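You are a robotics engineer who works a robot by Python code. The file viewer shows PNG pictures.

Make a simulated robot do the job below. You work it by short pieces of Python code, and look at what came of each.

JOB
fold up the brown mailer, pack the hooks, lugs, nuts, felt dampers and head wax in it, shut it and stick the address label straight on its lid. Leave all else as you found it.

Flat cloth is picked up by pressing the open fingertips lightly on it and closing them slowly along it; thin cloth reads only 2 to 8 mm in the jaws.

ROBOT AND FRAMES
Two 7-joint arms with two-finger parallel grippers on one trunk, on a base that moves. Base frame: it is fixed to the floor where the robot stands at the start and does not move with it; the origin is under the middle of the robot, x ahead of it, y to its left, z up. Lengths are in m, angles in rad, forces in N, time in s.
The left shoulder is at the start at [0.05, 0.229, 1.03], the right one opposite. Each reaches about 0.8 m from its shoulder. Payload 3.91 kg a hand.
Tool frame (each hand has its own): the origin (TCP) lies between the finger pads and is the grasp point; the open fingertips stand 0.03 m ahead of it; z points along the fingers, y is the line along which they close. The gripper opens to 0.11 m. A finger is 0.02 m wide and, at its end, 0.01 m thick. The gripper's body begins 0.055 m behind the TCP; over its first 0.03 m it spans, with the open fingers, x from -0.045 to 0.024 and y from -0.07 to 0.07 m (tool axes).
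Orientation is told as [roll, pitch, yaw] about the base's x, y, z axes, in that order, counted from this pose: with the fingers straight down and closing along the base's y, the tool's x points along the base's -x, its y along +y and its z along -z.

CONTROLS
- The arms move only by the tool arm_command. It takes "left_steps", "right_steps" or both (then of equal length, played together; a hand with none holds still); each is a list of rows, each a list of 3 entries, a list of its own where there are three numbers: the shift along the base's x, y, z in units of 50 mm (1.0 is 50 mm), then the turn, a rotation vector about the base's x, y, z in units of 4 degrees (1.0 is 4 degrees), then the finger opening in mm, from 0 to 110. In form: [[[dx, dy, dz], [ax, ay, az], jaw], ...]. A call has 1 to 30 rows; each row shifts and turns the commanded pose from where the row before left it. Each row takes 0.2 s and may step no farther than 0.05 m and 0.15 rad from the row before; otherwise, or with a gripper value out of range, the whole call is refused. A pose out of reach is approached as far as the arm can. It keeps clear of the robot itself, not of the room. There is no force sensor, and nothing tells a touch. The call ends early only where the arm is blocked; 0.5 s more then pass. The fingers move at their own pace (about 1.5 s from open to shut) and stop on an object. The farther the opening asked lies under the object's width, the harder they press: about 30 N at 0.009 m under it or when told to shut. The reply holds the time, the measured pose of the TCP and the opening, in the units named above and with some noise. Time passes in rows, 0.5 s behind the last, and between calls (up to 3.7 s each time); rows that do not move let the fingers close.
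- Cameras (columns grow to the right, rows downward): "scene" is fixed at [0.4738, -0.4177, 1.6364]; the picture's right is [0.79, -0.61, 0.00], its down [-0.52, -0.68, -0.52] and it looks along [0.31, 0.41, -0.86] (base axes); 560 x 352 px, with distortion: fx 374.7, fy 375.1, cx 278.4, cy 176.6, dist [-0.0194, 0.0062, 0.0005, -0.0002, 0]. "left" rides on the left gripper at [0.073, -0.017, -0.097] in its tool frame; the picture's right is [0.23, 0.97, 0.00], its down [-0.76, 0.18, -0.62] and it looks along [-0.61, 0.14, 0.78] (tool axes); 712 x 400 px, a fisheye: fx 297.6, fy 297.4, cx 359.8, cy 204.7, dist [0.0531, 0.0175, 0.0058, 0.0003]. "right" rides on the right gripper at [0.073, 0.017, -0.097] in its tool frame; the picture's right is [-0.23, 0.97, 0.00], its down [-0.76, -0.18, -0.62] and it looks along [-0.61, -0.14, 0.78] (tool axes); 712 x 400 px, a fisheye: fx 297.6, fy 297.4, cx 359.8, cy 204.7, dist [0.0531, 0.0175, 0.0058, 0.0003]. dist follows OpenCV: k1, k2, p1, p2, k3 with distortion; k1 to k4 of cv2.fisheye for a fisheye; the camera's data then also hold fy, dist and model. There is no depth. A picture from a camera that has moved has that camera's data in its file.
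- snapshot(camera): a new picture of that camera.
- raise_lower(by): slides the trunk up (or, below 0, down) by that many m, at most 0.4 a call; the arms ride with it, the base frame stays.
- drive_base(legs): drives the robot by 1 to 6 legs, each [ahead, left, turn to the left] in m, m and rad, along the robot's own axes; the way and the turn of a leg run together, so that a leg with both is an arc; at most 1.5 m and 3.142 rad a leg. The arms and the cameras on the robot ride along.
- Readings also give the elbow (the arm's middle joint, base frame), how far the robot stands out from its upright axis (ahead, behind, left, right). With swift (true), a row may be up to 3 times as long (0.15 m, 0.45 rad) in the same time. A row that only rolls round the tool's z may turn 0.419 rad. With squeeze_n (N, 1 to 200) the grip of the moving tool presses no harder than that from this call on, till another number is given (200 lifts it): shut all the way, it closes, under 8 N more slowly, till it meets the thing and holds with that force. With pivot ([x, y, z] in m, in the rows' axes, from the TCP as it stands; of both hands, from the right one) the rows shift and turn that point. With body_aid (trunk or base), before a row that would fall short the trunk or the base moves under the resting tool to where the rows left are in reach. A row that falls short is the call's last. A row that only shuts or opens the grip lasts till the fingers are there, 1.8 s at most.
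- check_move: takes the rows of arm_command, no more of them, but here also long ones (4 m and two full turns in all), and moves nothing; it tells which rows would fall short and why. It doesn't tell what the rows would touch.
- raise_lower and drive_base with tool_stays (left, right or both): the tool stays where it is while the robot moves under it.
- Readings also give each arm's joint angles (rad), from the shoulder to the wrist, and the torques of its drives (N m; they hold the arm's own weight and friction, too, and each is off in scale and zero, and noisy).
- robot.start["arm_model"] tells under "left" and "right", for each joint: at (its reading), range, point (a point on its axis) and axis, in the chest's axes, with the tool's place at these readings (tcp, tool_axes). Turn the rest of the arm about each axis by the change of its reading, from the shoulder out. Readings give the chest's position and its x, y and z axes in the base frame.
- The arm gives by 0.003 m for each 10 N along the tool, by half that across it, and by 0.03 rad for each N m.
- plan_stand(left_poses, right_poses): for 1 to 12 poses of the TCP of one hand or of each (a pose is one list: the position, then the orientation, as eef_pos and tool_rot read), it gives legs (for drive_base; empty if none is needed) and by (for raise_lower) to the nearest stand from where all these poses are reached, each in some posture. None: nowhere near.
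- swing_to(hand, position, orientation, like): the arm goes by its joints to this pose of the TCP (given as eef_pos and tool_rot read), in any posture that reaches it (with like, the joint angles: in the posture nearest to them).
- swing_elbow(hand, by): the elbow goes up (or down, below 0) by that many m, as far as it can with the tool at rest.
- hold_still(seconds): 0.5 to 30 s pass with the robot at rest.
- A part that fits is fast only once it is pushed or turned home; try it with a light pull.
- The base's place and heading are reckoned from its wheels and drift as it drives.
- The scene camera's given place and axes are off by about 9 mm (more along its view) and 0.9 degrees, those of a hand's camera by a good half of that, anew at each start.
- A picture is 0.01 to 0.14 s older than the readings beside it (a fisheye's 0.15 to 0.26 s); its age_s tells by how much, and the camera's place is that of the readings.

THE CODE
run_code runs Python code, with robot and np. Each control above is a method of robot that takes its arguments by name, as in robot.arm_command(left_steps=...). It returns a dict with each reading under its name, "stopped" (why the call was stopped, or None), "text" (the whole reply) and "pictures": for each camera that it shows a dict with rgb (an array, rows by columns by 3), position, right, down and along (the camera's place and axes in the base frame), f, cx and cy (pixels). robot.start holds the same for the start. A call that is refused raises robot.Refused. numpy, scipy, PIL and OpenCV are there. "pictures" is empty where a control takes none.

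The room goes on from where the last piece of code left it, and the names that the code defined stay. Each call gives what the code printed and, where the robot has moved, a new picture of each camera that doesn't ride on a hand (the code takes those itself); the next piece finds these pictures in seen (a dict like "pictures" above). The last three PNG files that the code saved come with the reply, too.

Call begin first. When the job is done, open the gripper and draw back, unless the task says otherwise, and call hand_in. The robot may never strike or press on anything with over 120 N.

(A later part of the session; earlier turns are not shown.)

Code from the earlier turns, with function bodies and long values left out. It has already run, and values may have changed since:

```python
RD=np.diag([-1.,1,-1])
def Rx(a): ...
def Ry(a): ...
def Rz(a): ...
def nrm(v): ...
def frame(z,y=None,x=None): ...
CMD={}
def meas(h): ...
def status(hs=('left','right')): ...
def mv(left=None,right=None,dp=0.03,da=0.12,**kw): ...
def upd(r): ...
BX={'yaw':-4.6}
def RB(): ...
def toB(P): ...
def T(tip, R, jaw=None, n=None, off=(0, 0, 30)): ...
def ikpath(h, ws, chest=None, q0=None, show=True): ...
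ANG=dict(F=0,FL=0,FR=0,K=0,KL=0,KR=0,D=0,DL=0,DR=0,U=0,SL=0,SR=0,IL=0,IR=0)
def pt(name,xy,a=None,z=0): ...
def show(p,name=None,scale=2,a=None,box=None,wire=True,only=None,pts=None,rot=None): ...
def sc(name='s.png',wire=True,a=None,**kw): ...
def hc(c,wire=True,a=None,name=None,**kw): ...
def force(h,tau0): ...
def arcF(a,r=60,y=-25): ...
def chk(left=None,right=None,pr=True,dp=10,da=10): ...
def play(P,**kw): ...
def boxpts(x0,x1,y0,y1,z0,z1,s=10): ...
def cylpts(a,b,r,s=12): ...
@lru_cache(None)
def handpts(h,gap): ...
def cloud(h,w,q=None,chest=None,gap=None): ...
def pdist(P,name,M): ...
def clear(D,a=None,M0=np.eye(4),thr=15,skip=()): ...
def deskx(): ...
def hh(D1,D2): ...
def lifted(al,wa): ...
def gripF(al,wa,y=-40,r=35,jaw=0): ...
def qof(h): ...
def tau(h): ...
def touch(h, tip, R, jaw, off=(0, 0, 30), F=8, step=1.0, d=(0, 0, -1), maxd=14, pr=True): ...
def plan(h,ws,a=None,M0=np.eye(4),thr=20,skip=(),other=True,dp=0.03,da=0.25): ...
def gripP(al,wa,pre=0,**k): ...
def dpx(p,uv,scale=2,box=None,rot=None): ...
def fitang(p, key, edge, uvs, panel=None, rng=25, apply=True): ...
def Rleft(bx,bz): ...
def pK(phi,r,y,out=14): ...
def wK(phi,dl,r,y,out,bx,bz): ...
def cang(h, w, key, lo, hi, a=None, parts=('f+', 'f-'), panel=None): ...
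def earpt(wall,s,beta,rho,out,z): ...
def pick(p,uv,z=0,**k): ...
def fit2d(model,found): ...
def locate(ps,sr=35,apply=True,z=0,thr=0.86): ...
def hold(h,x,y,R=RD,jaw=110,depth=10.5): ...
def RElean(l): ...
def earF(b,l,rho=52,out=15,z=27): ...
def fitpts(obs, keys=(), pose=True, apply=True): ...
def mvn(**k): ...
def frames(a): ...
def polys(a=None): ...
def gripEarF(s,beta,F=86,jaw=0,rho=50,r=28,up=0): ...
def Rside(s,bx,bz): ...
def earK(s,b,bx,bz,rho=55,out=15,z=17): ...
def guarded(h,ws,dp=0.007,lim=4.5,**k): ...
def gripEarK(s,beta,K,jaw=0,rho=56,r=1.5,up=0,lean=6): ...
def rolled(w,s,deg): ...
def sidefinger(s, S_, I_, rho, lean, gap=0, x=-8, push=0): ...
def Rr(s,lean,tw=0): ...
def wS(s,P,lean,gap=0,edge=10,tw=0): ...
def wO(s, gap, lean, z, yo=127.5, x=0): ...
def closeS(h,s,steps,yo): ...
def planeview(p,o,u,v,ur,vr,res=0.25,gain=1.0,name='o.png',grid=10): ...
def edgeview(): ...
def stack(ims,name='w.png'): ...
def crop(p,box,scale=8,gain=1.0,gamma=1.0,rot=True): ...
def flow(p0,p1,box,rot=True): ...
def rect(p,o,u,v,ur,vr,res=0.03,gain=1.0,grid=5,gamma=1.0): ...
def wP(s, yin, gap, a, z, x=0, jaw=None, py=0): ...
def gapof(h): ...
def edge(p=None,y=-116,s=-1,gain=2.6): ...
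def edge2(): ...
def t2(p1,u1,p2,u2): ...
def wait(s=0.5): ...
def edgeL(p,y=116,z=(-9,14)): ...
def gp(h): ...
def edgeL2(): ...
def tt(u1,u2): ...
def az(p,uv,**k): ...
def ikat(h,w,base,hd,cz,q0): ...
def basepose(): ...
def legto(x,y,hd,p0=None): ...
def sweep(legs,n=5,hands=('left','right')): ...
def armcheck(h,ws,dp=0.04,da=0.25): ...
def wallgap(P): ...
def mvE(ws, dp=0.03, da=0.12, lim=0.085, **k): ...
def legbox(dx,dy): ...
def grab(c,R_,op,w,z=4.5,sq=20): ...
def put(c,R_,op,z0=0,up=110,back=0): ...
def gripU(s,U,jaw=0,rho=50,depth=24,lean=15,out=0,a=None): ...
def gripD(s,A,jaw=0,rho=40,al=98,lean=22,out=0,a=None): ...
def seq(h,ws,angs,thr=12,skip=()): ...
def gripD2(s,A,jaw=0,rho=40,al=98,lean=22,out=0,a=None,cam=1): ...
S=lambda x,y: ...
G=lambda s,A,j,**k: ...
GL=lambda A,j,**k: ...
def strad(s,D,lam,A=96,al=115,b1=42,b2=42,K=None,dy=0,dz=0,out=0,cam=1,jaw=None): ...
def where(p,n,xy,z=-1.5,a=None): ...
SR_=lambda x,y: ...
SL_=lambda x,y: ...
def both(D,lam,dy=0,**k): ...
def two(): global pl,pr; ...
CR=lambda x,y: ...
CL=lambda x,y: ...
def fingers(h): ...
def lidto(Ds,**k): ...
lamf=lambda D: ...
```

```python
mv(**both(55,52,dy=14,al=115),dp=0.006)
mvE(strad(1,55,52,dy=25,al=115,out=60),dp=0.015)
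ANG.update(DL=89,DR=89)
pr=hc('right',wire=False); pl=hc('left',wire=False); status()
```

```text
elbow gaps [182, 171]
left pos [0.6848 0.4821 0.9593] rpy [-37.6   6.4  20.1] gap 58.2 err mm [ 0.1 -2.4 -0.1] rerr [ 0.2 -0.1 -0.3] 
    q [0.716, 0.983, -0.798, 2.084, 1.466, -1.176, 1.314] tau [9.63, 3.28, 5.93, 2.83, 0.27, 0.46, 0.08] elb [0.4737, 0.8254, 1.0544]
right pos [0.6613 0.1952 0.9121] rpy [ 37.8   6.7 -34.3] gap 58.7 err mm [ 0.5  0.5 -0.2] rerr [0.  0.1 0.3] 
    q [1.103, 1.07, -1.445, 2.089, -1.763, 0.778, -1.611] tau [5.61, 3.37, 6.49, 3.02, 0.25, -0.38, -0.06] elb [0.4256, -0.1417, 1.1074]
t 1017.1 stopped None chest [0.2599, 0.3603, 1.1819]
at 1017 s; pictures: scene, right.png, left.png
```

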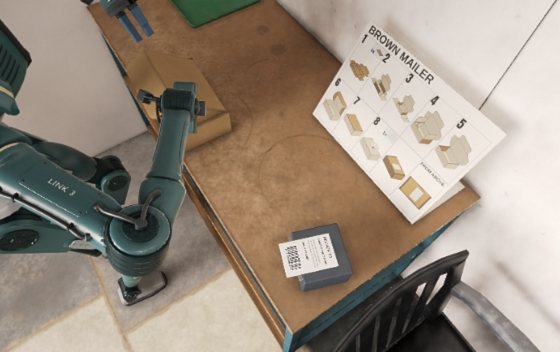

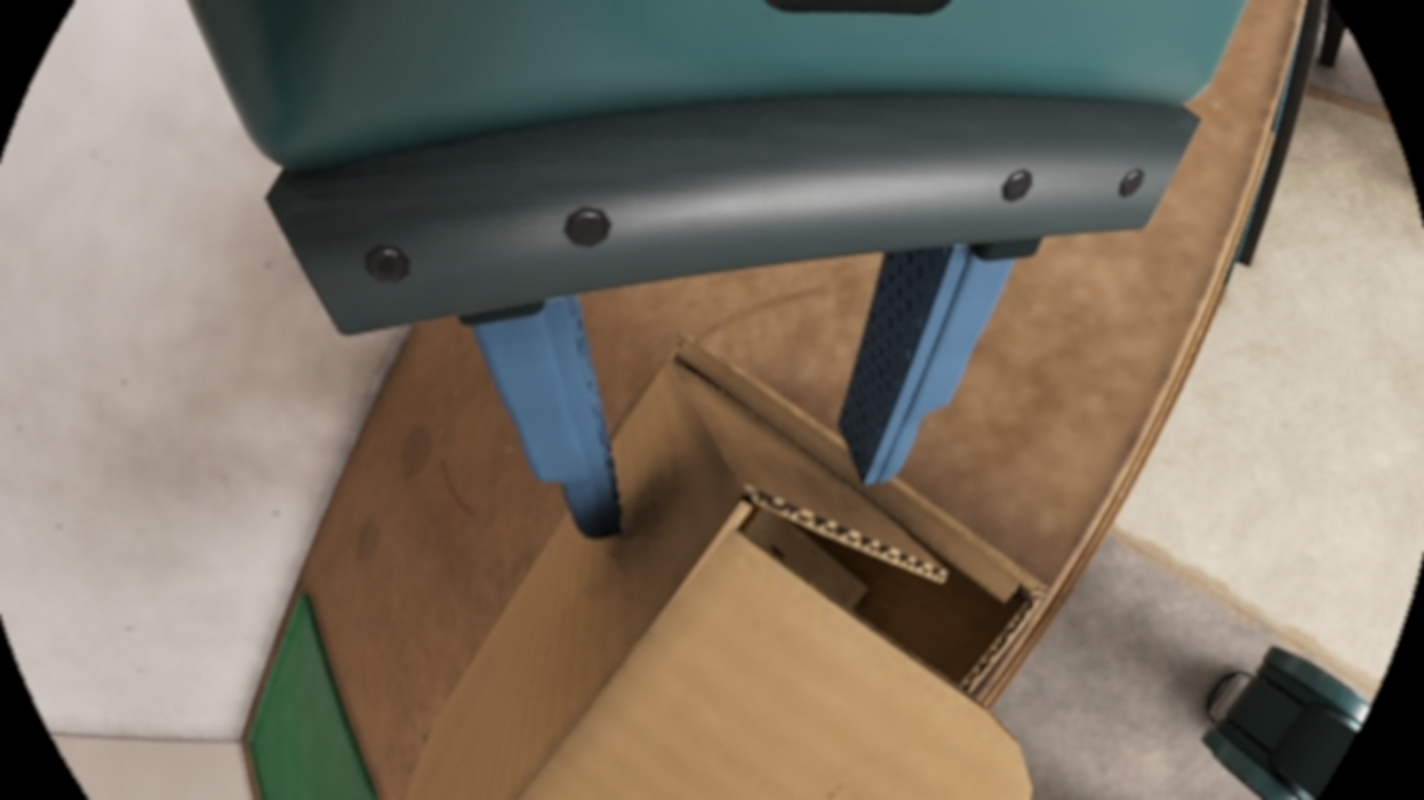

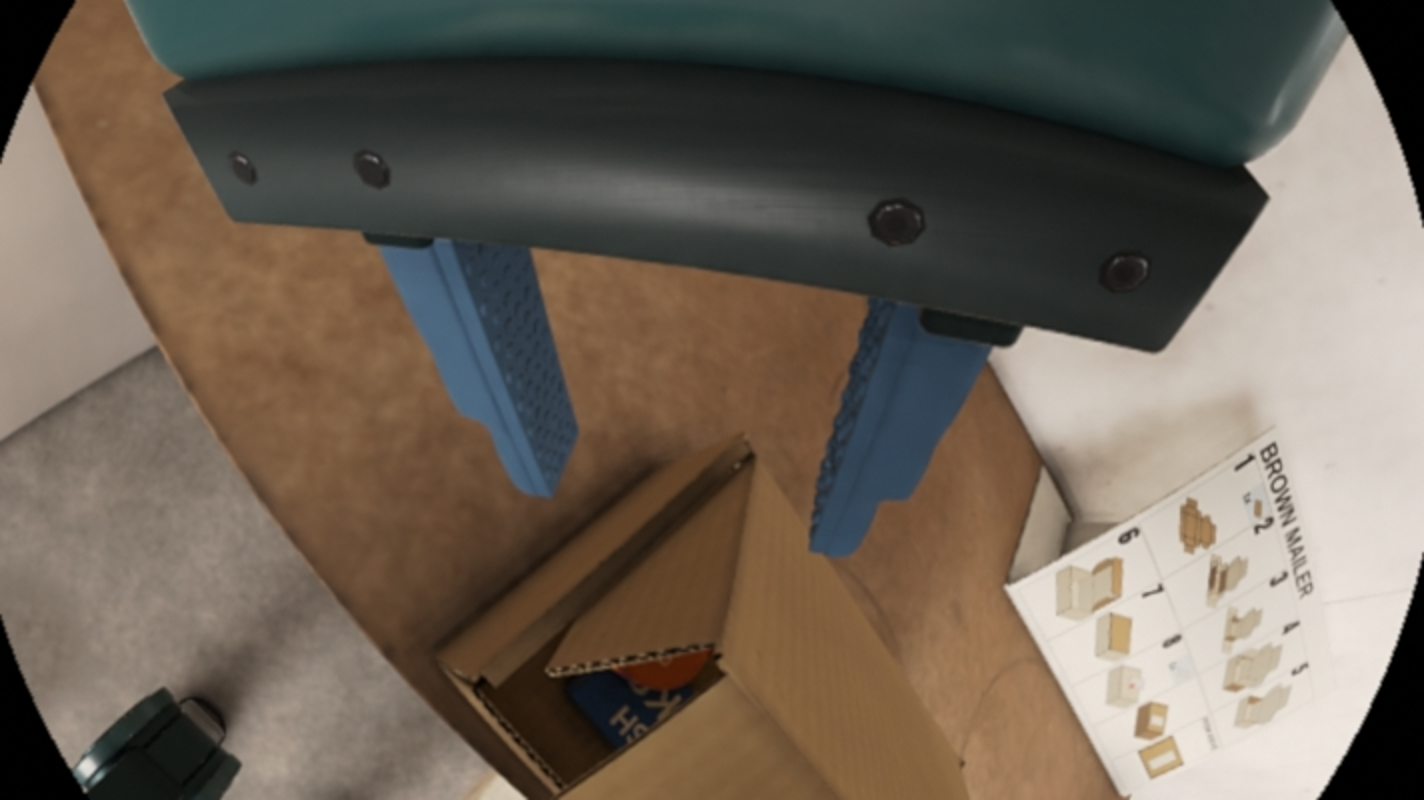

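```python
obsR=[(pr,'SR',(80.5,-202),(684,340),-1.5),(pr,'SR',(-80.5,-202),(1036,585),-1.5),(pr,'D',(311.5,-113),(748,494),-1.5),(pr,'DR',(281,-181.5),(945,576),-1.5)]
obsL=[(pl,'SL',(80.5,202),(745,437),-1.5),(pl,'SL',(-80.5,124.5),(438,657),-1.5),(pl,'SL',(-80.5,202),(475,678),-1.5),(pl,'D',(311.5,113),(720,658),-1.5),(pl,'DL',(281,181.5),(549,670),-1.5),(pl,'K',(157,-113),(963,767),-1.5)]
fitpts(obsR,keys=('D',),apply=False); fitpts(obsL,keys=('D','K'),apply=False); fitpts(obsL,keys=('D',))
def stradU(D,U,y=35,b1=38,b2=40,out=0,cam=1,tilt=0,jaw=None,dz=0,wide=0):
    a=dict(ANG,D=D,U=U); Ms=frames(a); Y=np.array([0,1.,0])
    P1=(Ms['D']@np.array([311.5-b1,y,-3-dz,1]))[:3]; P2=(Ms['U']@np.array([311.5+b2,y,-3,1]))[:3]
    c=nrm(P2-P1); gap=np.linalg.norm(P2-P1); z=nrm(np.cross(c,Y)); z*=-np.sign(z[2])
    return T((P1+P2)/2-z*out,frame(z,x=cam*Y),round(gap+wide,1) if jaw is None else jaw,off=(0,0,29))
for cam in (1,-1):
    print('cam',cam)
    ws=[stradU(55,60,cam=cam,out=50,wide=14)]+[stradU(D,U,cam=cam) for D,U in ((55,60),(55,85),(56,108),(62,108),(67,108),(75,100))]
    seq('left',ws,[{}]+[dict(D=D,U=U) for D,U in ((55,60),(55,85),(56,108),(62,108),(67,108),(75,100))],thr=20)
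    print([ (w[2],hh(cloud('left',w),cloud('right',CMD['right'],qof('right')))) for w in ws[:4]])
```

```text
pose [-9.6  2.9  0.9] {'D': 52.5} px [1.9 1.1 0.5 0.9]
pose [-9.1  1.6 -1.1] {'D': 52.3, 'K': 90.5} px [1.7 1.6 0.4 0.3 2.2 5.5]
pose [-9.4  1.4 -1.2] {'D': 53.1} px [2.  1.6 0.3 0.5 2.3 5.3]
cam 1
[-47.  35. 196.] [ 1.7   0.33 -1.72  1.79  1.74 -1.46 -0.22] e0.000 m0.55 elb [-112.  322.  452.] wall 289 {}
[-51.  35. 147.] [ 1.57  0.33 -1.74  1.79  1.61 -1.42 -0.2 ] e0.000 m0.59 elb [-110.  322.  416.] wall 290 {'f+:D': 0, 'f-:U': 0}
[-45.  35. 140.] [ 1.56  0.35 -1.76  1.95  1.33 -1.39 -0.02] e0.000 m0.57 elb [-113.  329.  410.] wall 283 {'f+:D': 0, 'f-:U': 0}
[-39.  35. 133.] [ 1.52  0.36 -1.8   2.08  1.02 -1.43  0.16] e0.000 m0.44 elb [-114.  330.  397.] wall 282 {'f+:D': 0, 'f-:U': 0}
[-45.  35. 121.] [ 1.46  0.35 -1.84  2.13  0.83 -1.48  0.25] e0.000 m0.38 elb [-115.  327.  378.] wall 284 {'f+:D': 0, 'f-:U': 0}
[-48.  35. 110.] [ 1.39  0.34 -1.87  2.16  0.67 -1.54  0.3 ] e0.000 m0.35 elb [-117.  324.  358.] wall 287 {'f+:D': 0, 'f-:F': 16, 'f-:U': 0}
[-54.  35.  92.] [ 1.27  0.34 -1.87  2.17  0.49 -1.6   0.3 ] e0.000 m0.34 elb [-126.  324.  325.] wall 286 {'f+:D': 0, 'f-:F': 1, 'f-:U': 0}
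[(np.float64(83.1), (95, 'body', 'body')), (np.float64(69.1), (85, 'body', 'body')), (np.float64(59.5), (85, 'body', 'body')), (np.float64(48.3), (85, 'body', 'body'))]
cam -1
[-47.  35. 196.] [ 1.88  0.29 -1.92  1.79  1.89 -1.28  2.88] e0.000 m0.12 elb [-118.  309.  502.] wall 301 {}
[-51.  35. 147.] [ 1.8   0.27 -1.99  1.79  1.8  -1.19  2.91] e0.000 m0.09 elb [-110.  304.  478.] wall 307 {'f+:U': 0, 'f-:D': 0}
[-45.  35. 140.] [ 1.06  0.32 -1.24  1.95  1.   -1.84  2.93] e0.000 m0.07 elb [-145.  317.  276.] wall 292 {'f+:U': 0, 'f-:D': 0}
[-39.  35. 133.] [ 0.66  0.2  -0.99  2.08  0.4  -2.01  2.65] e0.002 m0.00 elb [-209.  277.  182.] wall 327 {'f+:U': 0, 'f-:D': 0}
[-45.  35. 121.] [ 0.13 -0.19 -0.66  2.13 -0.35 -1.91  1.96] e0.000 m0.10 elb [-344.  153.  120.] wall 389 {'f+:U': 0, 'f-:D': 0}
[-48.  35. 110.] [ 0.03 -0.16 -0.69  2.16 -0.42 -1.76  1.97] e0.000 m0.24 elb [-374.  159.  114.] wall 387 {'f+:F': 16, 'f+:U': 0, 'f-:D': 0}
[-54.  35.  92.] [-0.06 -0.1  -0.72  2.17 -0.46 -1.62  2.01] e0.000 m0.30 elb [-401.  172.  111.] wall 381 {'f+:F': 1, 'f+:U': 0, 'f-:D': 0}
[(np.float64(83.1), (69, 'cam', 'body')), (np.float64(69.1), (37, 'cam', 'body')), (np.float64(59.5), (38, 'cam', 'body')), (np.float64(48.3), (42, 'cam', 'cam'))]
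at 1017 s; pictures: none, as the robot has not moved
```

```python
BX['yaw']+=0.6; ANG.update(D=53,U=60)
wl=[T([-25,125,225],Rx(-12)@Rz(-35)@RD,70),stradU(53,60,out=55,wide=14)]
print(plan('left',wl))
mvE(wl)
pl=hc('left'); pr=hc('right'); status()
```

```text
every row is in reach
True
elbow gaps [189, 209, 233, 259, 288, 324, 345]
left pos [0.6545 0.3492 0.9997] rpy [ -6.   -0.1 -97.7] gap 83.4 err mm [-3.9 -3.   0.2] rerr [-0.1 -0.1 -0.1] 
    q [1.456, 0.307, -1.386, 1.738, 1.59, -1.759, -0.206] tau [12.78, -0.58, 6.71, 0.92, 0.07, 0.01, 0.01] elb [0.6285, 0.6401, 1.1435]
right pos [0.6613 0.1951 0.9122] rpy [ 37.8   6.8 -34.3] gap 58.7 err mm [ 0.5  0.4 -0.1] rerr [0.1 0.1 0.2] 
    q [1.134, 1.077, -1.452, 2.101, -1.745, 0.791, -1.604] tau [5.41, 3.23, 6.21, 2.56, 0.24, -0.43, -0.11] elb [0.4248, -0.1418, 1.1053]
t 1023.9 stopped None chest [0.2594, 0.361, 1.1721]
at 1024 s; pictures: scene, left.png, right.png
```

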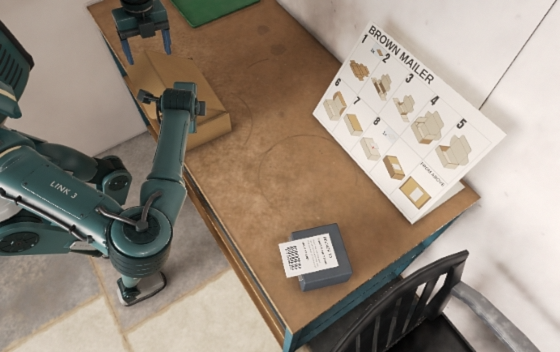

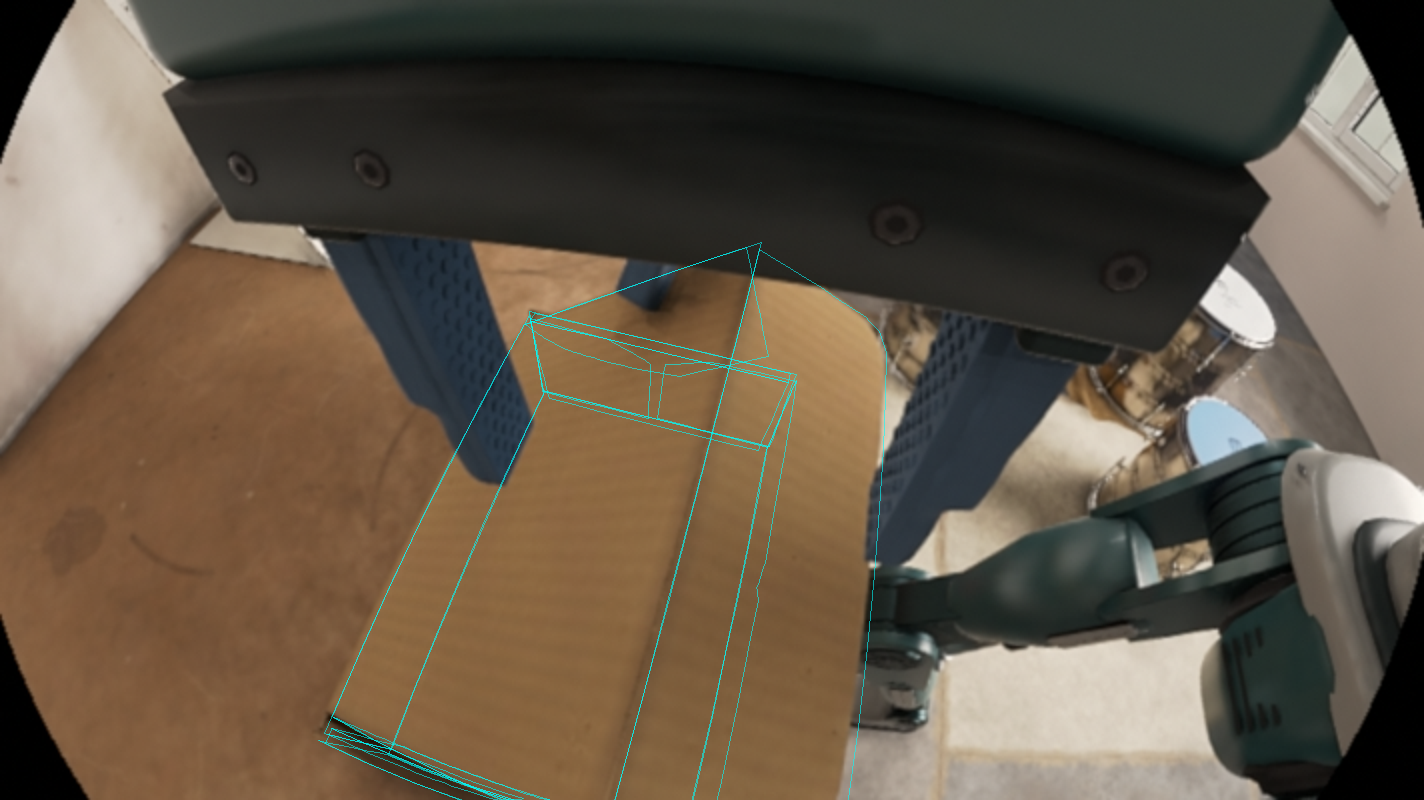

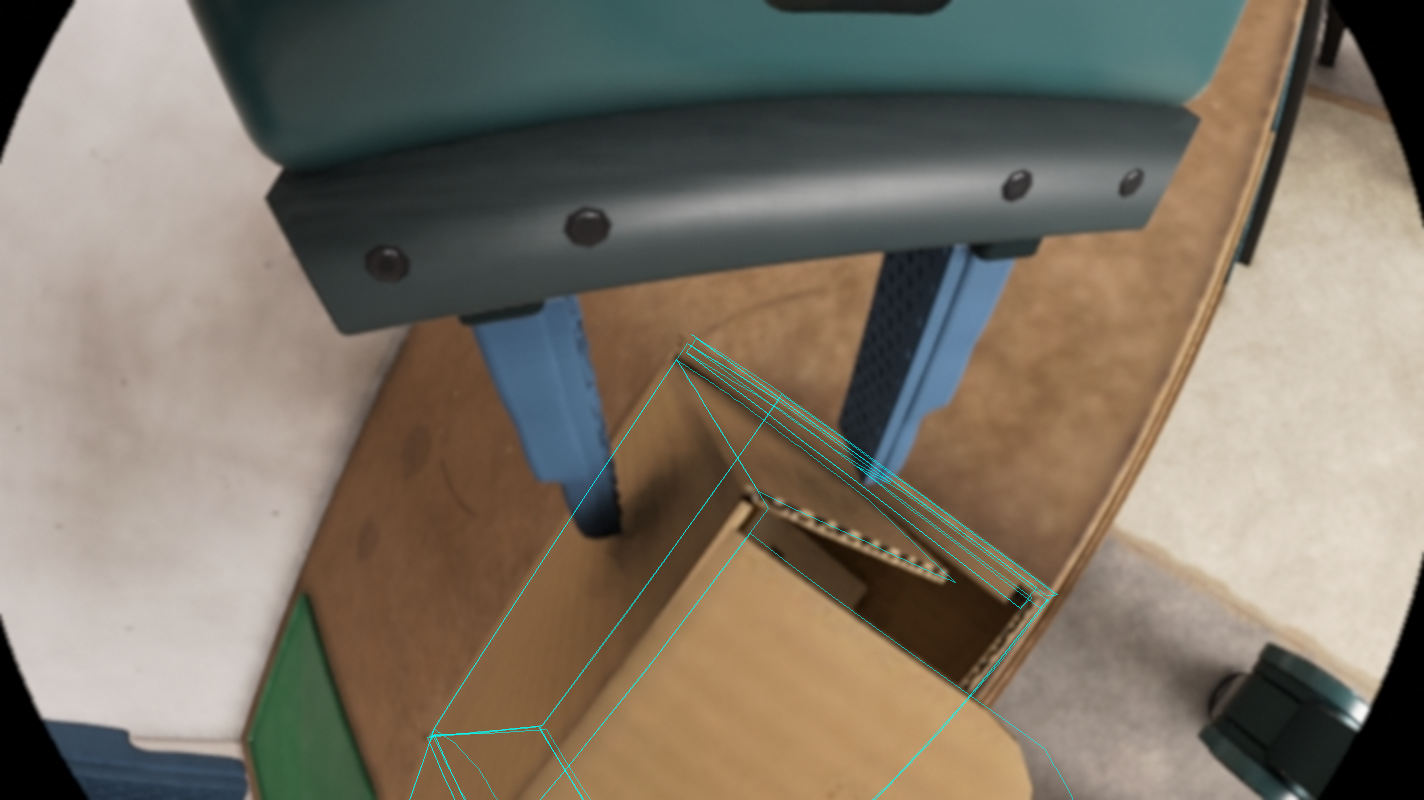

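```python
OFF=np.zeros(3)
def off(w): return (w[0]+OFF,)+tuple(w[1:])
def errL(h='left'): return (RB().T@(meas(h)[0]-CMD[h][0]+OFF)*1e3).round(1)
OFF[:]=[0.002,0.002,0]
mvE(off(stradU(53,60,wide=6)),dp=0.012); print(errL())
mvE([off(stradU(53.5,U)) for U in (62,70,78,86,93,100,106)],dp=0.004,da=0.05); print(errL(),gp('left'),CMD['left'][2])
ANG.update(D=53.5,U=106)
pl=hc('left'); pr=hc('right'); status()
```

```text
elbow gaps [341, 338]
[-0.5  0.7  0.9]
elbow gaps [330, 329, 327, 324, 324]
[-0.4 -0.9  0.7] 49.7 49.4
left pos [0.6501 0.3524 0.932 ] rpy [ 18.3   0.3 -97.8] gap 49.7 err mm [-2.5 -2.8  0.7] rerr [ 0.3  0.  -0.1] 
    q [1.354, 0.372, -1.588, 2.037, 1.03, -1.588, 0.024] tau [12.19, -1.2, 5.76, 0.8, -0.69, 0.13, 0.13] elb [0.6183, 0.6614, 1.1135]
right pos [0.6603 0.1944 0.9119] rpy [ 37.6   6.8 -34.2] gap 58.8 err mm [-0.5 -0.3 -0.4] rerr [-0.   0.2  0.3] 
    q [1.122, 1.072, -1.461, 2.093, -1.756, 0.778, -1.607] tau [6.07, 3.14, 6.51, 2.69, 0.16, -0.62, 0.07] elb [0.4253, -0.1445, 1.1074]
t 1029.9 stopped None chest [0.2585, 0.3604, 1.1795]
at 1030 s; pictures: scene, left.png, right.png
```

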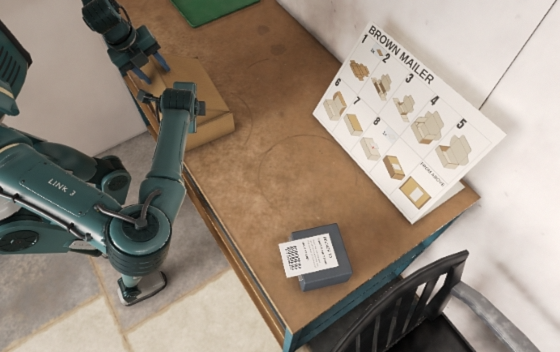

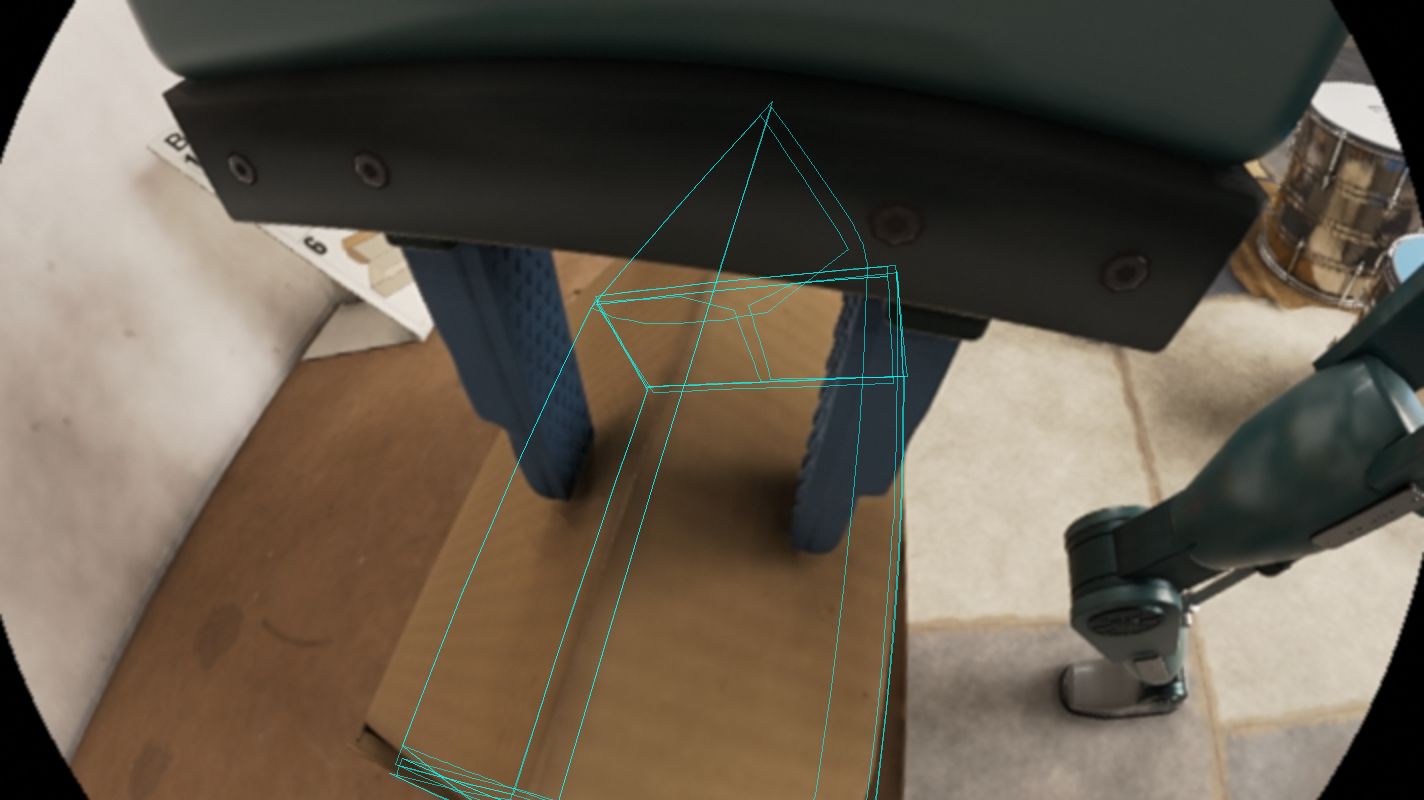

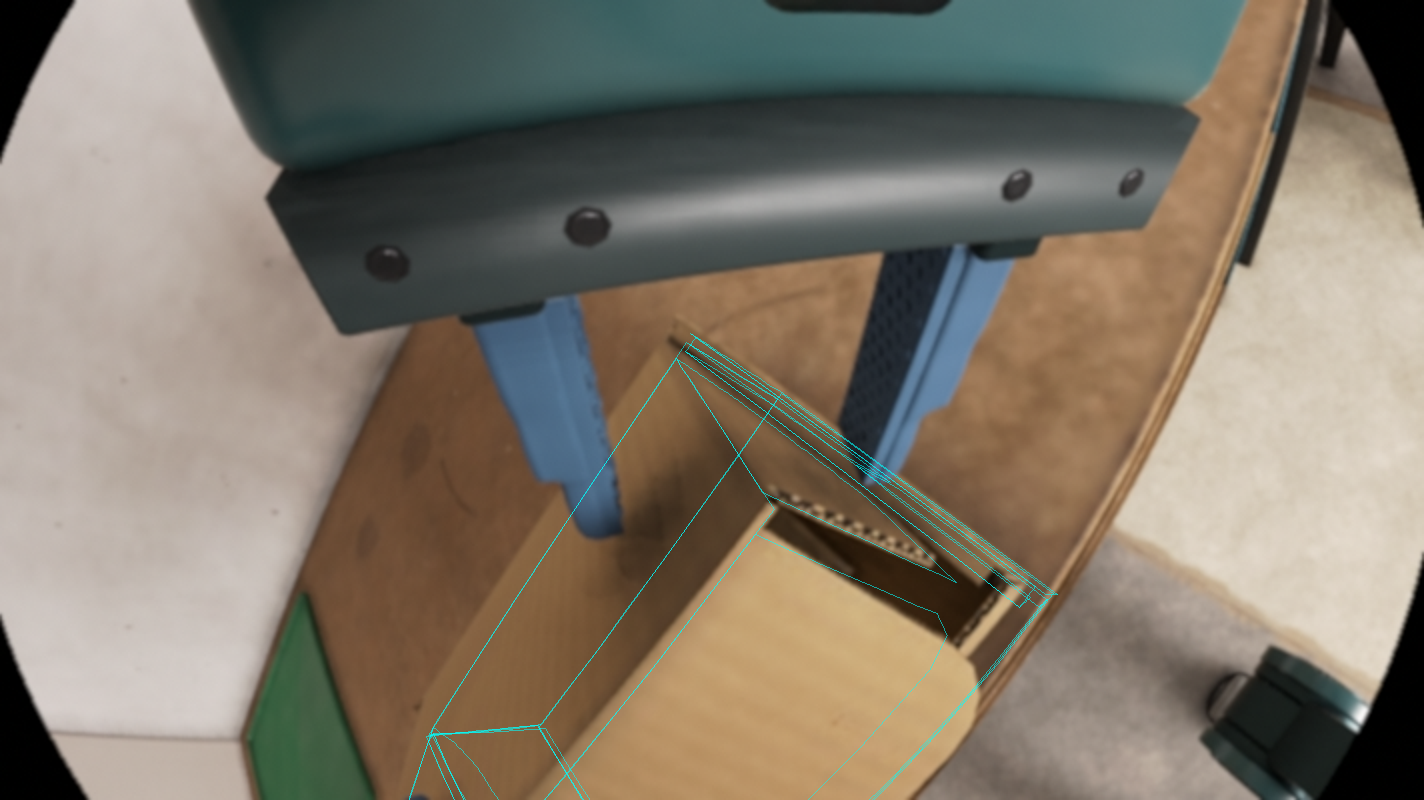

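```python
w1=strad(-1,55,52,dy=20,al=115,out=50)
w2=T([-30,-215,130],Rx(62)@Rz(-90)@RD,100)
print(plan('right',[w1,w2],a=dict(ANG,D=60,U=88)))
w2b=T([-45,-205,120],Rx(60)@RD,100)
print(plan('right',[w1,w2b],a=dict(ANG,D=60,U=88)))
```

```text
every row is in reach
True
every row is in reach
True
at 1030 s; pictures: scene
```

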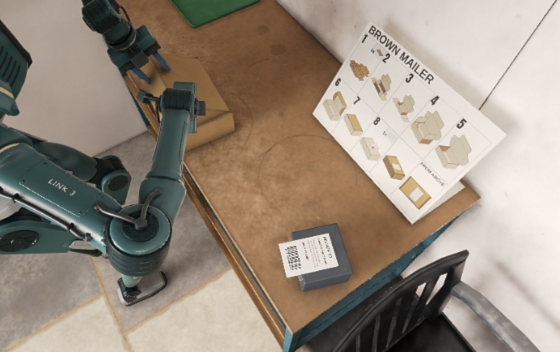

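```python
w2b=T([-5,-185,105],Rx(62)@RD,100)
print(plan('right',[w1,w2b],a=dict(ANG,D=60,U=88)))
mv(right=[w1,w2b])
pr=hc('right',wire=False); pl=hc('left',wire=False); status()
```

```text
every row is in reach
True
left pos [0.6492 0.3525 0.9326] rpy [ 18.4   0.3 -97.8] gap 50.0 err mm [-3.4 -2.7  1.3] rerr [ 0.3 -0.1 -0.1] 
    q [1.36, 0.37, -1.583, 2.037, 1.035, -1.592, 0.024] tau [11.39, -1.01, 6.08, 0.6, -0.53, 0.0, 0.07] elb [0.6172, 0.6573, 1.1128]
right pos [0.6593 0.1028 0.8823] rpy [61.9 -0.1 -7.4] gap 99.7 err mm [ 0.3 -0.6 -0.8] rerr [-0.1 -0.   0.3] 
    q [0.279, 0.958, -0.471, 1.646, -1.094, 1.194, -3.018] tau [5.16, 9.53, 6.49, 5.04, 0.71, -0.2, -0.02] elb [0.3463, -0.1235, 1.0037]
t 1032.2 stopped None chest [0.2599, 0.3612, 1.1756]
at 1032 s; pictures: scene, right.png, left.png
```

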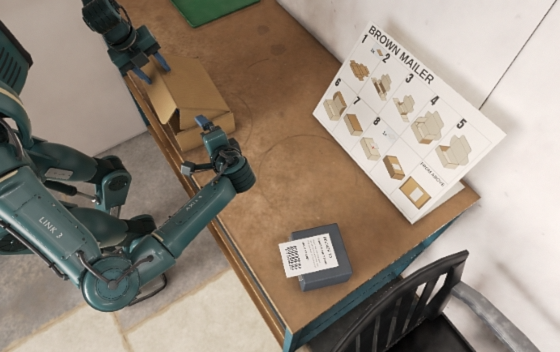

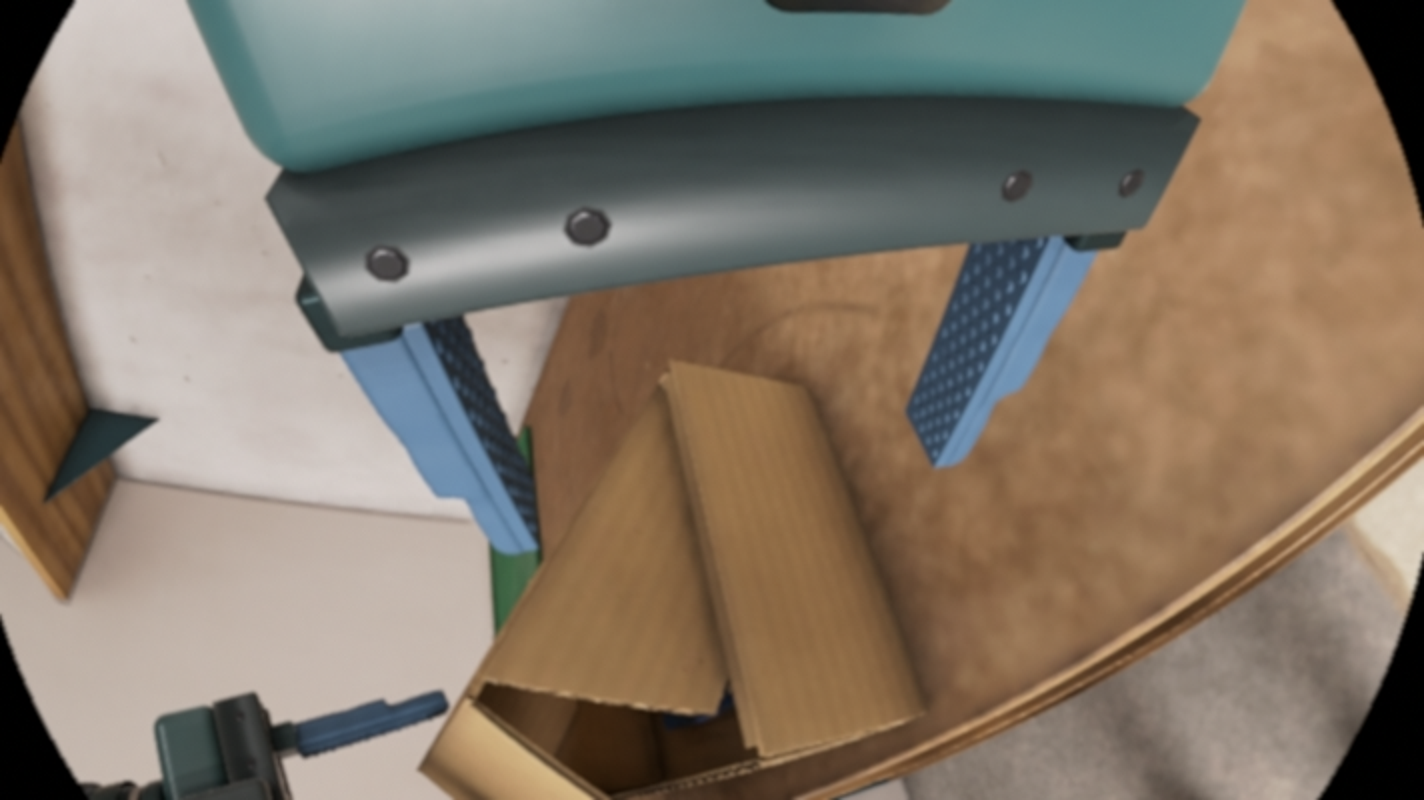

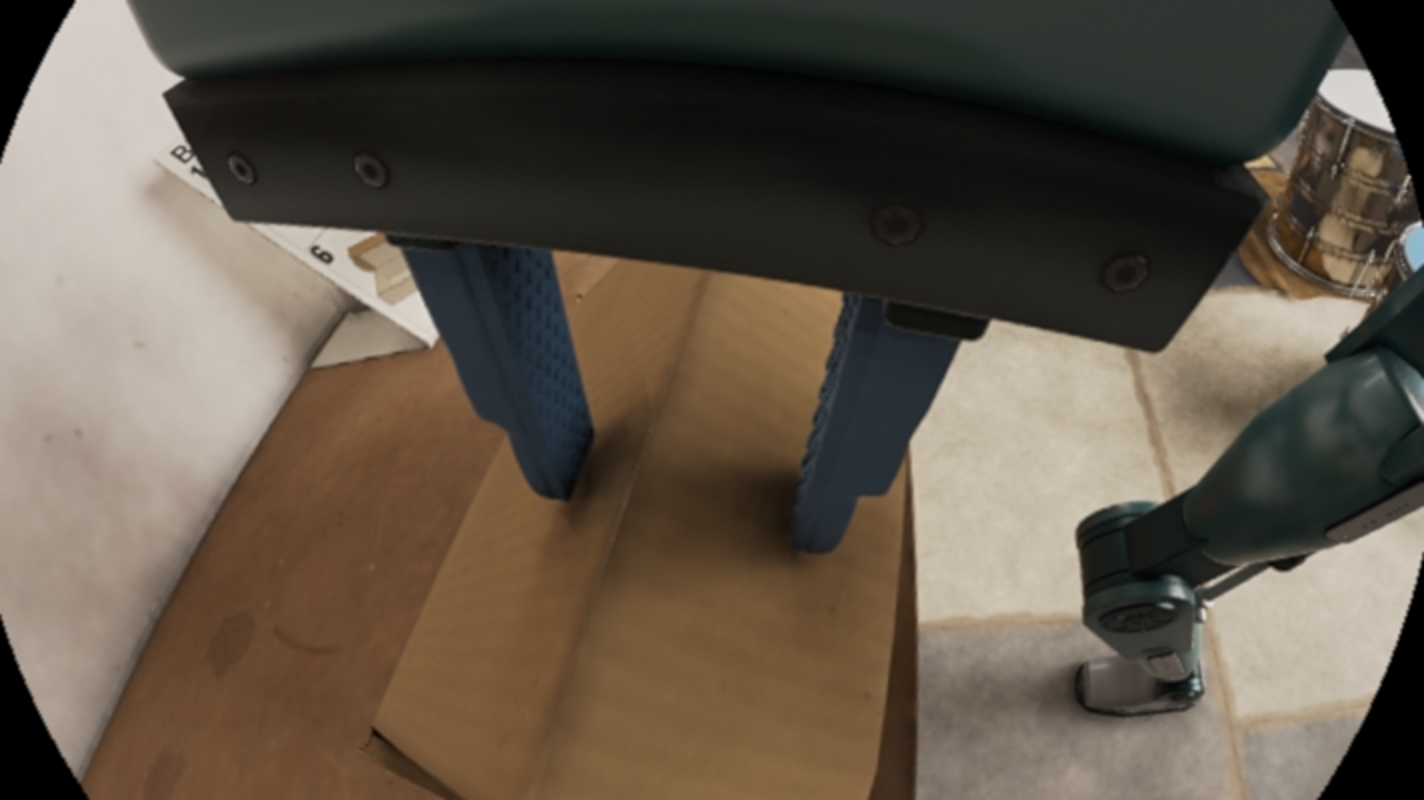

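```python
obsR=[(pr,'SR',(80.5,-202),(671,361),-2),(pr,'SR',(80.5,-124.5),(803,385),-2),(pr,'SR',(-80.5,-124.5),(923,713),-2),(pr,'SR',(-80.5,-202),(760,755),-2),(pr,'D',(311.5,-113),(470,692),-2),(pr,'DR',(281,-181.5),(717,713),-2),(pr,'D',(311.5,113),(420,768),-2)]
obsL=[(pl,'K',(157,113),(374,729),-1.5),(pl,'SL',(80.5,202),(361,747),-1.5)]
fitpts(obsR,keys=('D',),apply=False); fitpts(obsR+obsL,keys=('D',))
ANG['U']=85
print('left fingers',[toB(meas('left')[0]+meas('left')[1]@np.array([0,k*gp('left')/2,29])/1000).round(1) for k in (1,-1)], 'edge',pt('D',(311.5,35),z=-1.5).round(1))
def backstop(y,z,roll,yaw,pitch=0,gapx=0,jaw=0):
    R=Rx(roll)@Ry(pitch)@Rz(yaw)@RD
    w=T([100,y,z],R,jaw); D=cloud('right',w); P=np.r_[D['f+'],D['f-']]; P=P[P[:,2]<80]
    return T([100-(P[:,0].min()-80)+gapx,y,z],R,jaw)
Lw=[stradU(D,U,y=y) for D,U,y in ((55,106,35),(62,108,35),(68,108,35))]
for y,z,roll,yaw,pitch in [(0,50,30,0,0),(0,55,40,0,0),(0,50,30,-45,0),(0,50,35,-90,0),(0,50,45,-90,0),(20,50,45,-90,0),(20,55,55,-90,8),(0,45,40,-70,8),(20,50,50,-120,0)]:
    w=backstop(y,z,roll,yaw,pitch); q,e,mg,P=ikpath('right',[w],q0=np.array([1.4,.6,-1.5,1.0,-1.0,1.5,-1.5]),show=False)[0]; D=cloud('right',w,q)
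    print((y,z,roll,yaw,pitch),toB(w[0]+0.03*w[1][:,2]).round(),q.round(2),'e%.3f m%.2f'%(e,mg),clear(D,dict(ANG,D=55),thr=20),[hh(D,cloud('left',l,qof('left')))[0] for l in Lw])
```

```text
pose [15.7 -1.5 -1.4] {'D': 58.5} px [1.5 1.7 0.6 0.1 2.  3.  1.5]
pose [15.8 -1.3 -1.4] {'D': 58.5} px [1.5 1.7 0.4 0.3 2.1 3.1 1.5 2.8 1.4]
left fingers [array([-31.9,  34.7, 149. ]), array([-79.4,  33.6, 133.2])] edge [-53.3  35.  157.7]
(0, 50, 30, 0, 0) [90. -0. 50.] [ 1.15  0.44 -1.44  1.25 -1.54  1.01 -2.37] e0.000 m0.64 {'f+:K': 1, 'f+:D': 1, 'f-:K': 1, 'f-:D': 1, 'body:K': 11, 'body:D': 2, 'body:DR': 10, 'body:TR': 19, 'body:IR': 19, 'cam:D': 8} [49, 47, 48]
(0, 55, 40, 0, 0) [90. -0. 55.] [ 1.02  0.48 -1.26  1.26 -1.49  0.98 -2.52] e0.000 m0.48 {'f+:K': 1, 'f+:D': 1, 'f-:K': 1, 'f-:D': 1, 'body:K': 2, 'body:D': 1, 'body:KR': 9, 'body:DR': 1, 'body:SR': 11, 'body:TR': 7, 'body:IR': 7, 'cam:D': 2} [72, 69, 67]
(0, 50, 30, -45, 0) [98.  0. 50.] [ 1.19  0.42 -1.49  1.21 -1.49  0.99 -1.61] e0.000 m0.82 {'f+:K': 12, 'f+:D': 12, 'f-:K': 1, 'f-:D': 2, 'body:K': 6, 'body:D': 0, 'body:KR': 11, 'body:DR': 6, 'body:SR': 13, 'body:TR': 9, 'body:IR': 9} [35, 50, 65]
(0, 50, 35, -90, 0) [96. -0. 50.] [ 1.17  0.46 -1.49  1.22 -1.4   0.92 -0.91] e0.000 m0.86 {'f+:K': 17, 'f+:D': 17, 'f-:K': 1, 'f-:D': 1, 'body:K': 17, 'body:D': 0, 'body:DR': 10} [64, 67, 71]
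(0, 50, 45, -90, 0) [96. -0. 50.] [ 1.09  0.5  -1.43  1.2  -1.22  0.85 -1.12] e0.000 m0.90 {'f+:K': 17, 'f+:D': 17, 'f-:K': 1, 'f-:D': 1, 'body:K': 2, 'body:D': 0, 'body:DR': 0} [78, 79, 82]
(20, 50, 45, -90, 0) [96. 20. 50.] [ 1.09  0.45 -1.44  1.18 -1.24  0.83 -1.09] e0.000 m0.86 {'f+:K': 17, 'f+:D': 17, 'f-:K': 1, 'f-:D': 1, 'body:K': 2, 'body:D': 0, 'body:DR': 11} [61, 63, 66]
(20, 55, 55, -90, 8) [93. 20. 55.] [ 1.04  0.39 -1.34  0.95 -0.96  1.02 -1.43] e0.000 m0.79 {'f+:K': 14, 'f+:D': 17, 'f-:K': 1, 'f-:D': 1, 'body:K': 1, 'body:D': 0, 'body:DR': 1, 'body:TR': 16, 'body:IR': 16} [82, 84, 88]
(0, 45, 40, -70, 8) [95.  0. 45.] [ 1.13  0.39 -1.42  1.01 -1.2   1.07 -1.52] e0.000 m0.79 {'f+:K': 13, 'f+:D': 18, 'f-:K': 1, 'f-:D': 3, 'body:K': 2, 'body:D': 0, 'body:KR': 7, 'body:DR': 0, 'body:SR': 9, 'body:TR': 4, 'body:IR': 4} [86, 101, 102]
(20, 50, 50, -120, 0) [99. 20. 50.] [ 1.07  0.46 -1.44  1.14 -1.1   0.8  -0.71] e0.000 m0.86 {'f+:K': 15, 'f+:D': 15, 'f-:K': 1, 'f-:D': 1, 'body:K': 2, 'body:D': 0} [65, 71, 75]
at 1032 s; pictures: none, as the robot has not moved
```

```python
ANG['U']=77
Lw=[CMD['left']]+[stradU(D,U,y=y) for D,U,y in ((57,106,35),(62,108,35),(68,108,35))]
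for y,z,roll,yaw,pitch,jaw in [(-35,45,12,0,0,100),(-35,50,8,0,5,100),(-40,50,5,0,8,108),(-40,55,0,0,8,108),(-45,52,8,0,10,108)]:
    w=backstop(y,z,roll,yaw,pitch,jaw=jaw); q,e,mg,P=ikpath('right',[w],q0=np.array([1.4,.6,-1.5,1.0,-1.0,1.5,-2]),show=False)[0]; D=cloud('right',w,q)
    print((y,z,roll,yaw,pitch),toB(w[0]+0.03*w[1][:,2]).round(),q.round(2),'e%.3f m%.2f'%(e,mg),clear(D,dict(ANG,D=55),thr=25),[hh(D,cloud('left',l,qof('left'))) for l in Lw])
```

```text
(-35, 45, 12, 0, 0) [ 90. -35.  45.] [ 1.29  0.38 -1.61  1.24 -1.65  1.18 -2.2 ] e0.000 m0.78 {'f+:K': 1, 'f+:D': 1, 'f-:K': 1, 'f-:D': 1, 'f-:KR': 12, 'f-:DR': 5, 'f-:SR': 15, 'f-:TR': 9, 'f-:IR': 9, 'body:D': 21, 'body:DR': 21, 'cam:D': 14} [(44, 'cam', 'body'), (37, 'cam', 'body'), (36, 'cam', 'body'), (38, 'cam', 'body')]
(-35, 50, 8, 0, 5) [ 90. -35.  50.] [ 1.32  0.3  -1.62  1.11 -1.57  1.3  -2.26] e0.000 m0.70 {'f+:K': 1, 'f+:D': 3, 'f-:K': 1, 'f-:D': 4, 'f-:KR': 16, 'f-:DR': 9, 'f-:SR': 19, 'f-:TR': 13, 'f-:IR': 13} [(33, 'cam', 'body'), (26, 'cam', 'body'), (31, 'cam', 'body'), (43, 'cam', 'body')]
(-40, 50, 5, 0, 8) [ 90. -40.  50.] [ 1.33  0.25 -1.64  1.02 -1.54  1.37 -2.3 ] e0.000 m0.64 {'f+:K': 1, 'f+:D': 4, 'f-:K': 1, 'f-:D': 6, 'f-:KR': 10, 'f-:DR': 7, 'f-:SR': 12, 'f-:TR': 9, 'f-:IR': 8} [(34, 'cam', 'body'), (27, 'cam', 'body'), (37, 'cam', 'body'), (50, 'cam', 'body')]
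(-40, 55, 0, 0, 8) [ 90. -40.  55.] [ 1.36  0.19 -1.69  0.98 -1.54  1.42 -2.27] e0.000 m0.59 {'f+:K': 1, 'f+:D': 4, 'f-:K': 1, 'f-:D': 4, 'f-:KR': 11, 'f-:DR': 6, 'f-:SR': 14, 'f-:TR': 9, 'f-:IR': 9} [(30, 'cam', 'body'), (24, 'cam', 'body'), (35, 'cam', 'body'), (49, 'cam', 'body')]
(-45, 52, 8, 0, 10) [ 90. -45.  52.] [ 1.32  0.27 -1.61  1.   -1.5   1.37 -2.36] e0.000 m0.64 {'f+:K': 1, 'f+:D': 4, 'f-:K': 1, 'f-:D': 7, 'f-:KR': 6, 'f-:DR': 8, 'f-:SR': 7, 'f-:TR': 9, 'f-:IR': 7} [(43, 'cam', 'body'), (37, 'cam', 'body'), (47, 'cam', 'body'), (57, 'cam', 'body')]
at 1032 s; pictures: none, as the robot has not moved
```

```python
Rb=Rx(10)@Ry(6)@RD
wb=backstop(-40,50,10,0,6,jaw=108); tb=toB(wb[0]+0.03*wb[1][:,2]); print(tb)
ws=[T([50,-215,135],Rx(30)@RD,108),T([122,-150,135],Rb,108),T([122,-40,125],Rb,108),T([112,-40,50],Rb,108),T([tb[0]+7,-40,50],Rb,108)]
if plan('right',ws,thr=14):
    mv(right=ws[:3]); mv(right=ws[3:],dp=0.015)
pr=hc('right'); status()
```

```text
[ 89.9452 -40.      50.    ]
14 [ 97. -40.  50.] ik 0.000 mg 0.68 {'f+:K': 8, 'f+:D': 10, 'f-:K': 8, 'f-:D': 12, 'f-:KR': 13, 'f-:DR': 13, 'f-:SR': 13, 'f-:IR': 13} 
every row is in reach
left pos [0.6498 0.3529 0.932 ] rpy [ 18.4   0.1 -97.6] gap 49.6 err mm [-2.8 -2.3  0.7] rerr [ 0.1 -0.   0.1] 
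    q [1.358, 0.374, -1.583, 2.039, 1.033, -1.59, 0.024] tau [11.73, -0.66, 5.93, 0.67, -0.46, -0.24, 0.02] elb [0.6215, 0.6605, 1.1117]
right pos [0.7992 0.2491 0.8428] rpy [10.3  6.2 -8. ] gap 107.7 err mm [-0.3  0.7 -0.6] rerr [0.2 0.2 0. ] 
    q [1.059, 0.243, -1.103, 1.051, -1.958, 1.541, -2.379] tau [10.52, -0.48, 5.56, 4.19, 0.27, -0.01, -0.08] elb [0.5588, 0.0544, 1.0354]
t 1037.3 stopped None chest [0.2599, 0.361, 1.1754]
at 1037 s; pictures: scene, right.png
```

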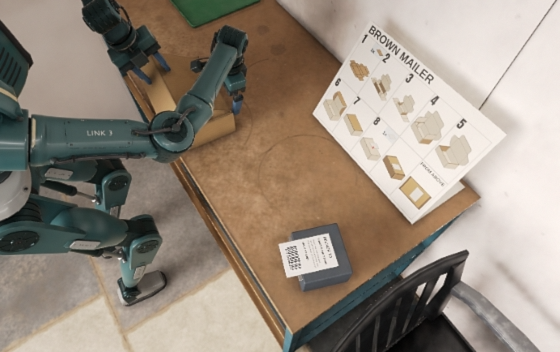

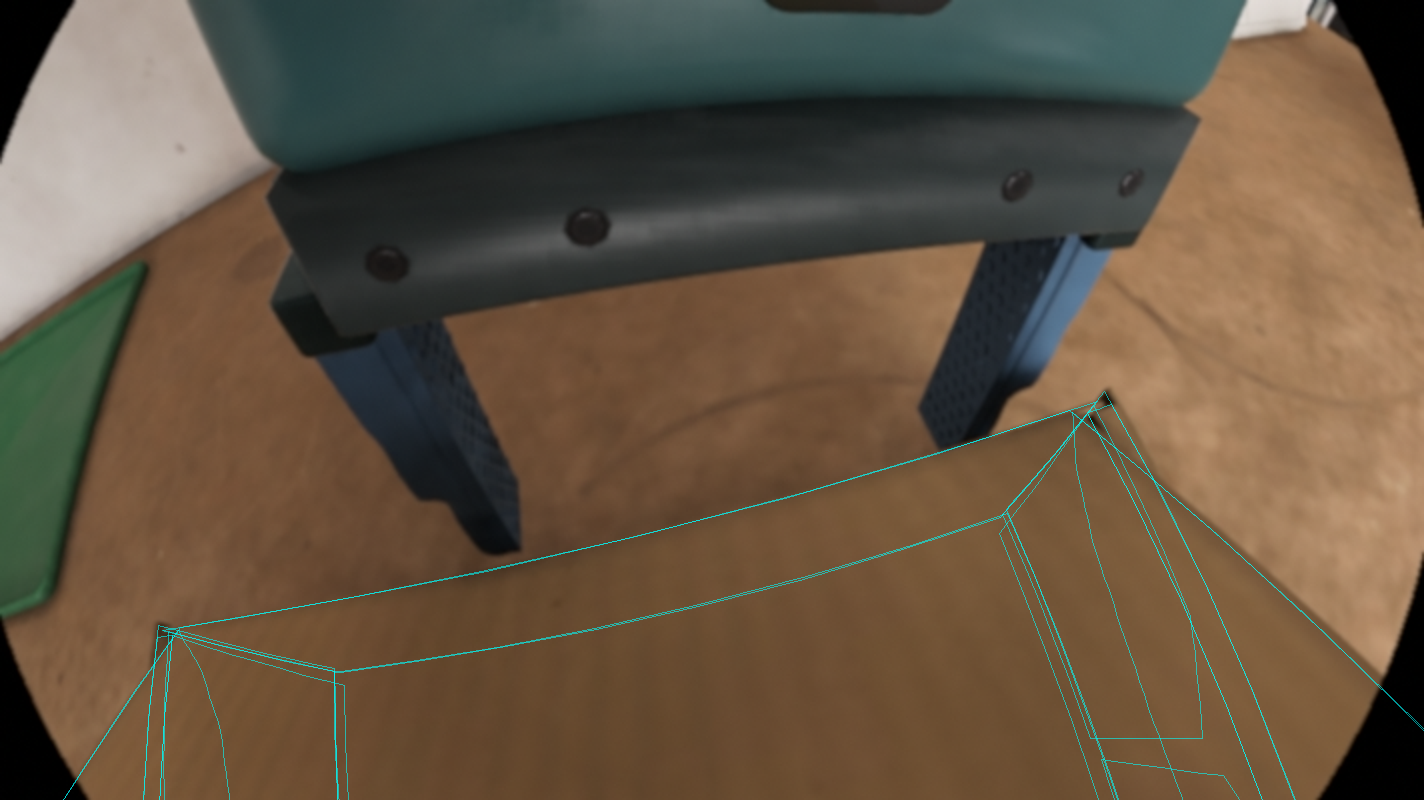

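```python
mv(right=T([tb[0],-40,50],Rb,108),dp=0.004)
OFF[:]=[0.0025,0.002,-0.0005]
SU=lambda D,U,**k: off(stradU(D,U,b1=34,b2=42,**k))
mvE([SU(57,80),SU(56,86),SU(56,93),SU(56,100),SU(56,107)],dp=0.004,da=0.05); print(errL(),gp('left'),CMD['left'][2])
ANG.update(D=56,U=107)
pl=hc('left'); pr=hc('right'); status()
```

```text
elbow gaps [326, 322, 324, 323]
[-0.9  0.2  0.3] 48.3 48.1
left pos [0.658  0.3525 0.9247] rpy [ 27.1  -0.2 -99.2] gap 48.3 err mm [-3.4 -1.7  0.8] rerr [-0.2  0.1 -0.1] 
    q [1.358, 0.382, -1.656, 2.091, 0.845, -1.557, 0.075] tau [11.71, 0.85, 5.52, 0.32, -1.15, -0.36, 0.1] elb [0.6209, 0.6621, 1.1129]
right pos [0.7929 0.2519 0.8428] rpy [10.3  6.1 -8.3] gap 107.7 err mm [ 0.3  2.4 -0.6] rerr [ 0.2  0.1 -0.3] 
    q [1.049, 0.258, -1.105, 1.094, -1.96, 1.543, -2.349] tau [9.18, -1.46, 5.08, 5.04, 0.63, 0.49, -0.13] elb [0.5589, 0.0478, 1.0314]
t 1041.5 stopped None chest [0.2599, 0.3611, 1.1752]
at 1042 s; pictures: scene, left.png, right.png
```

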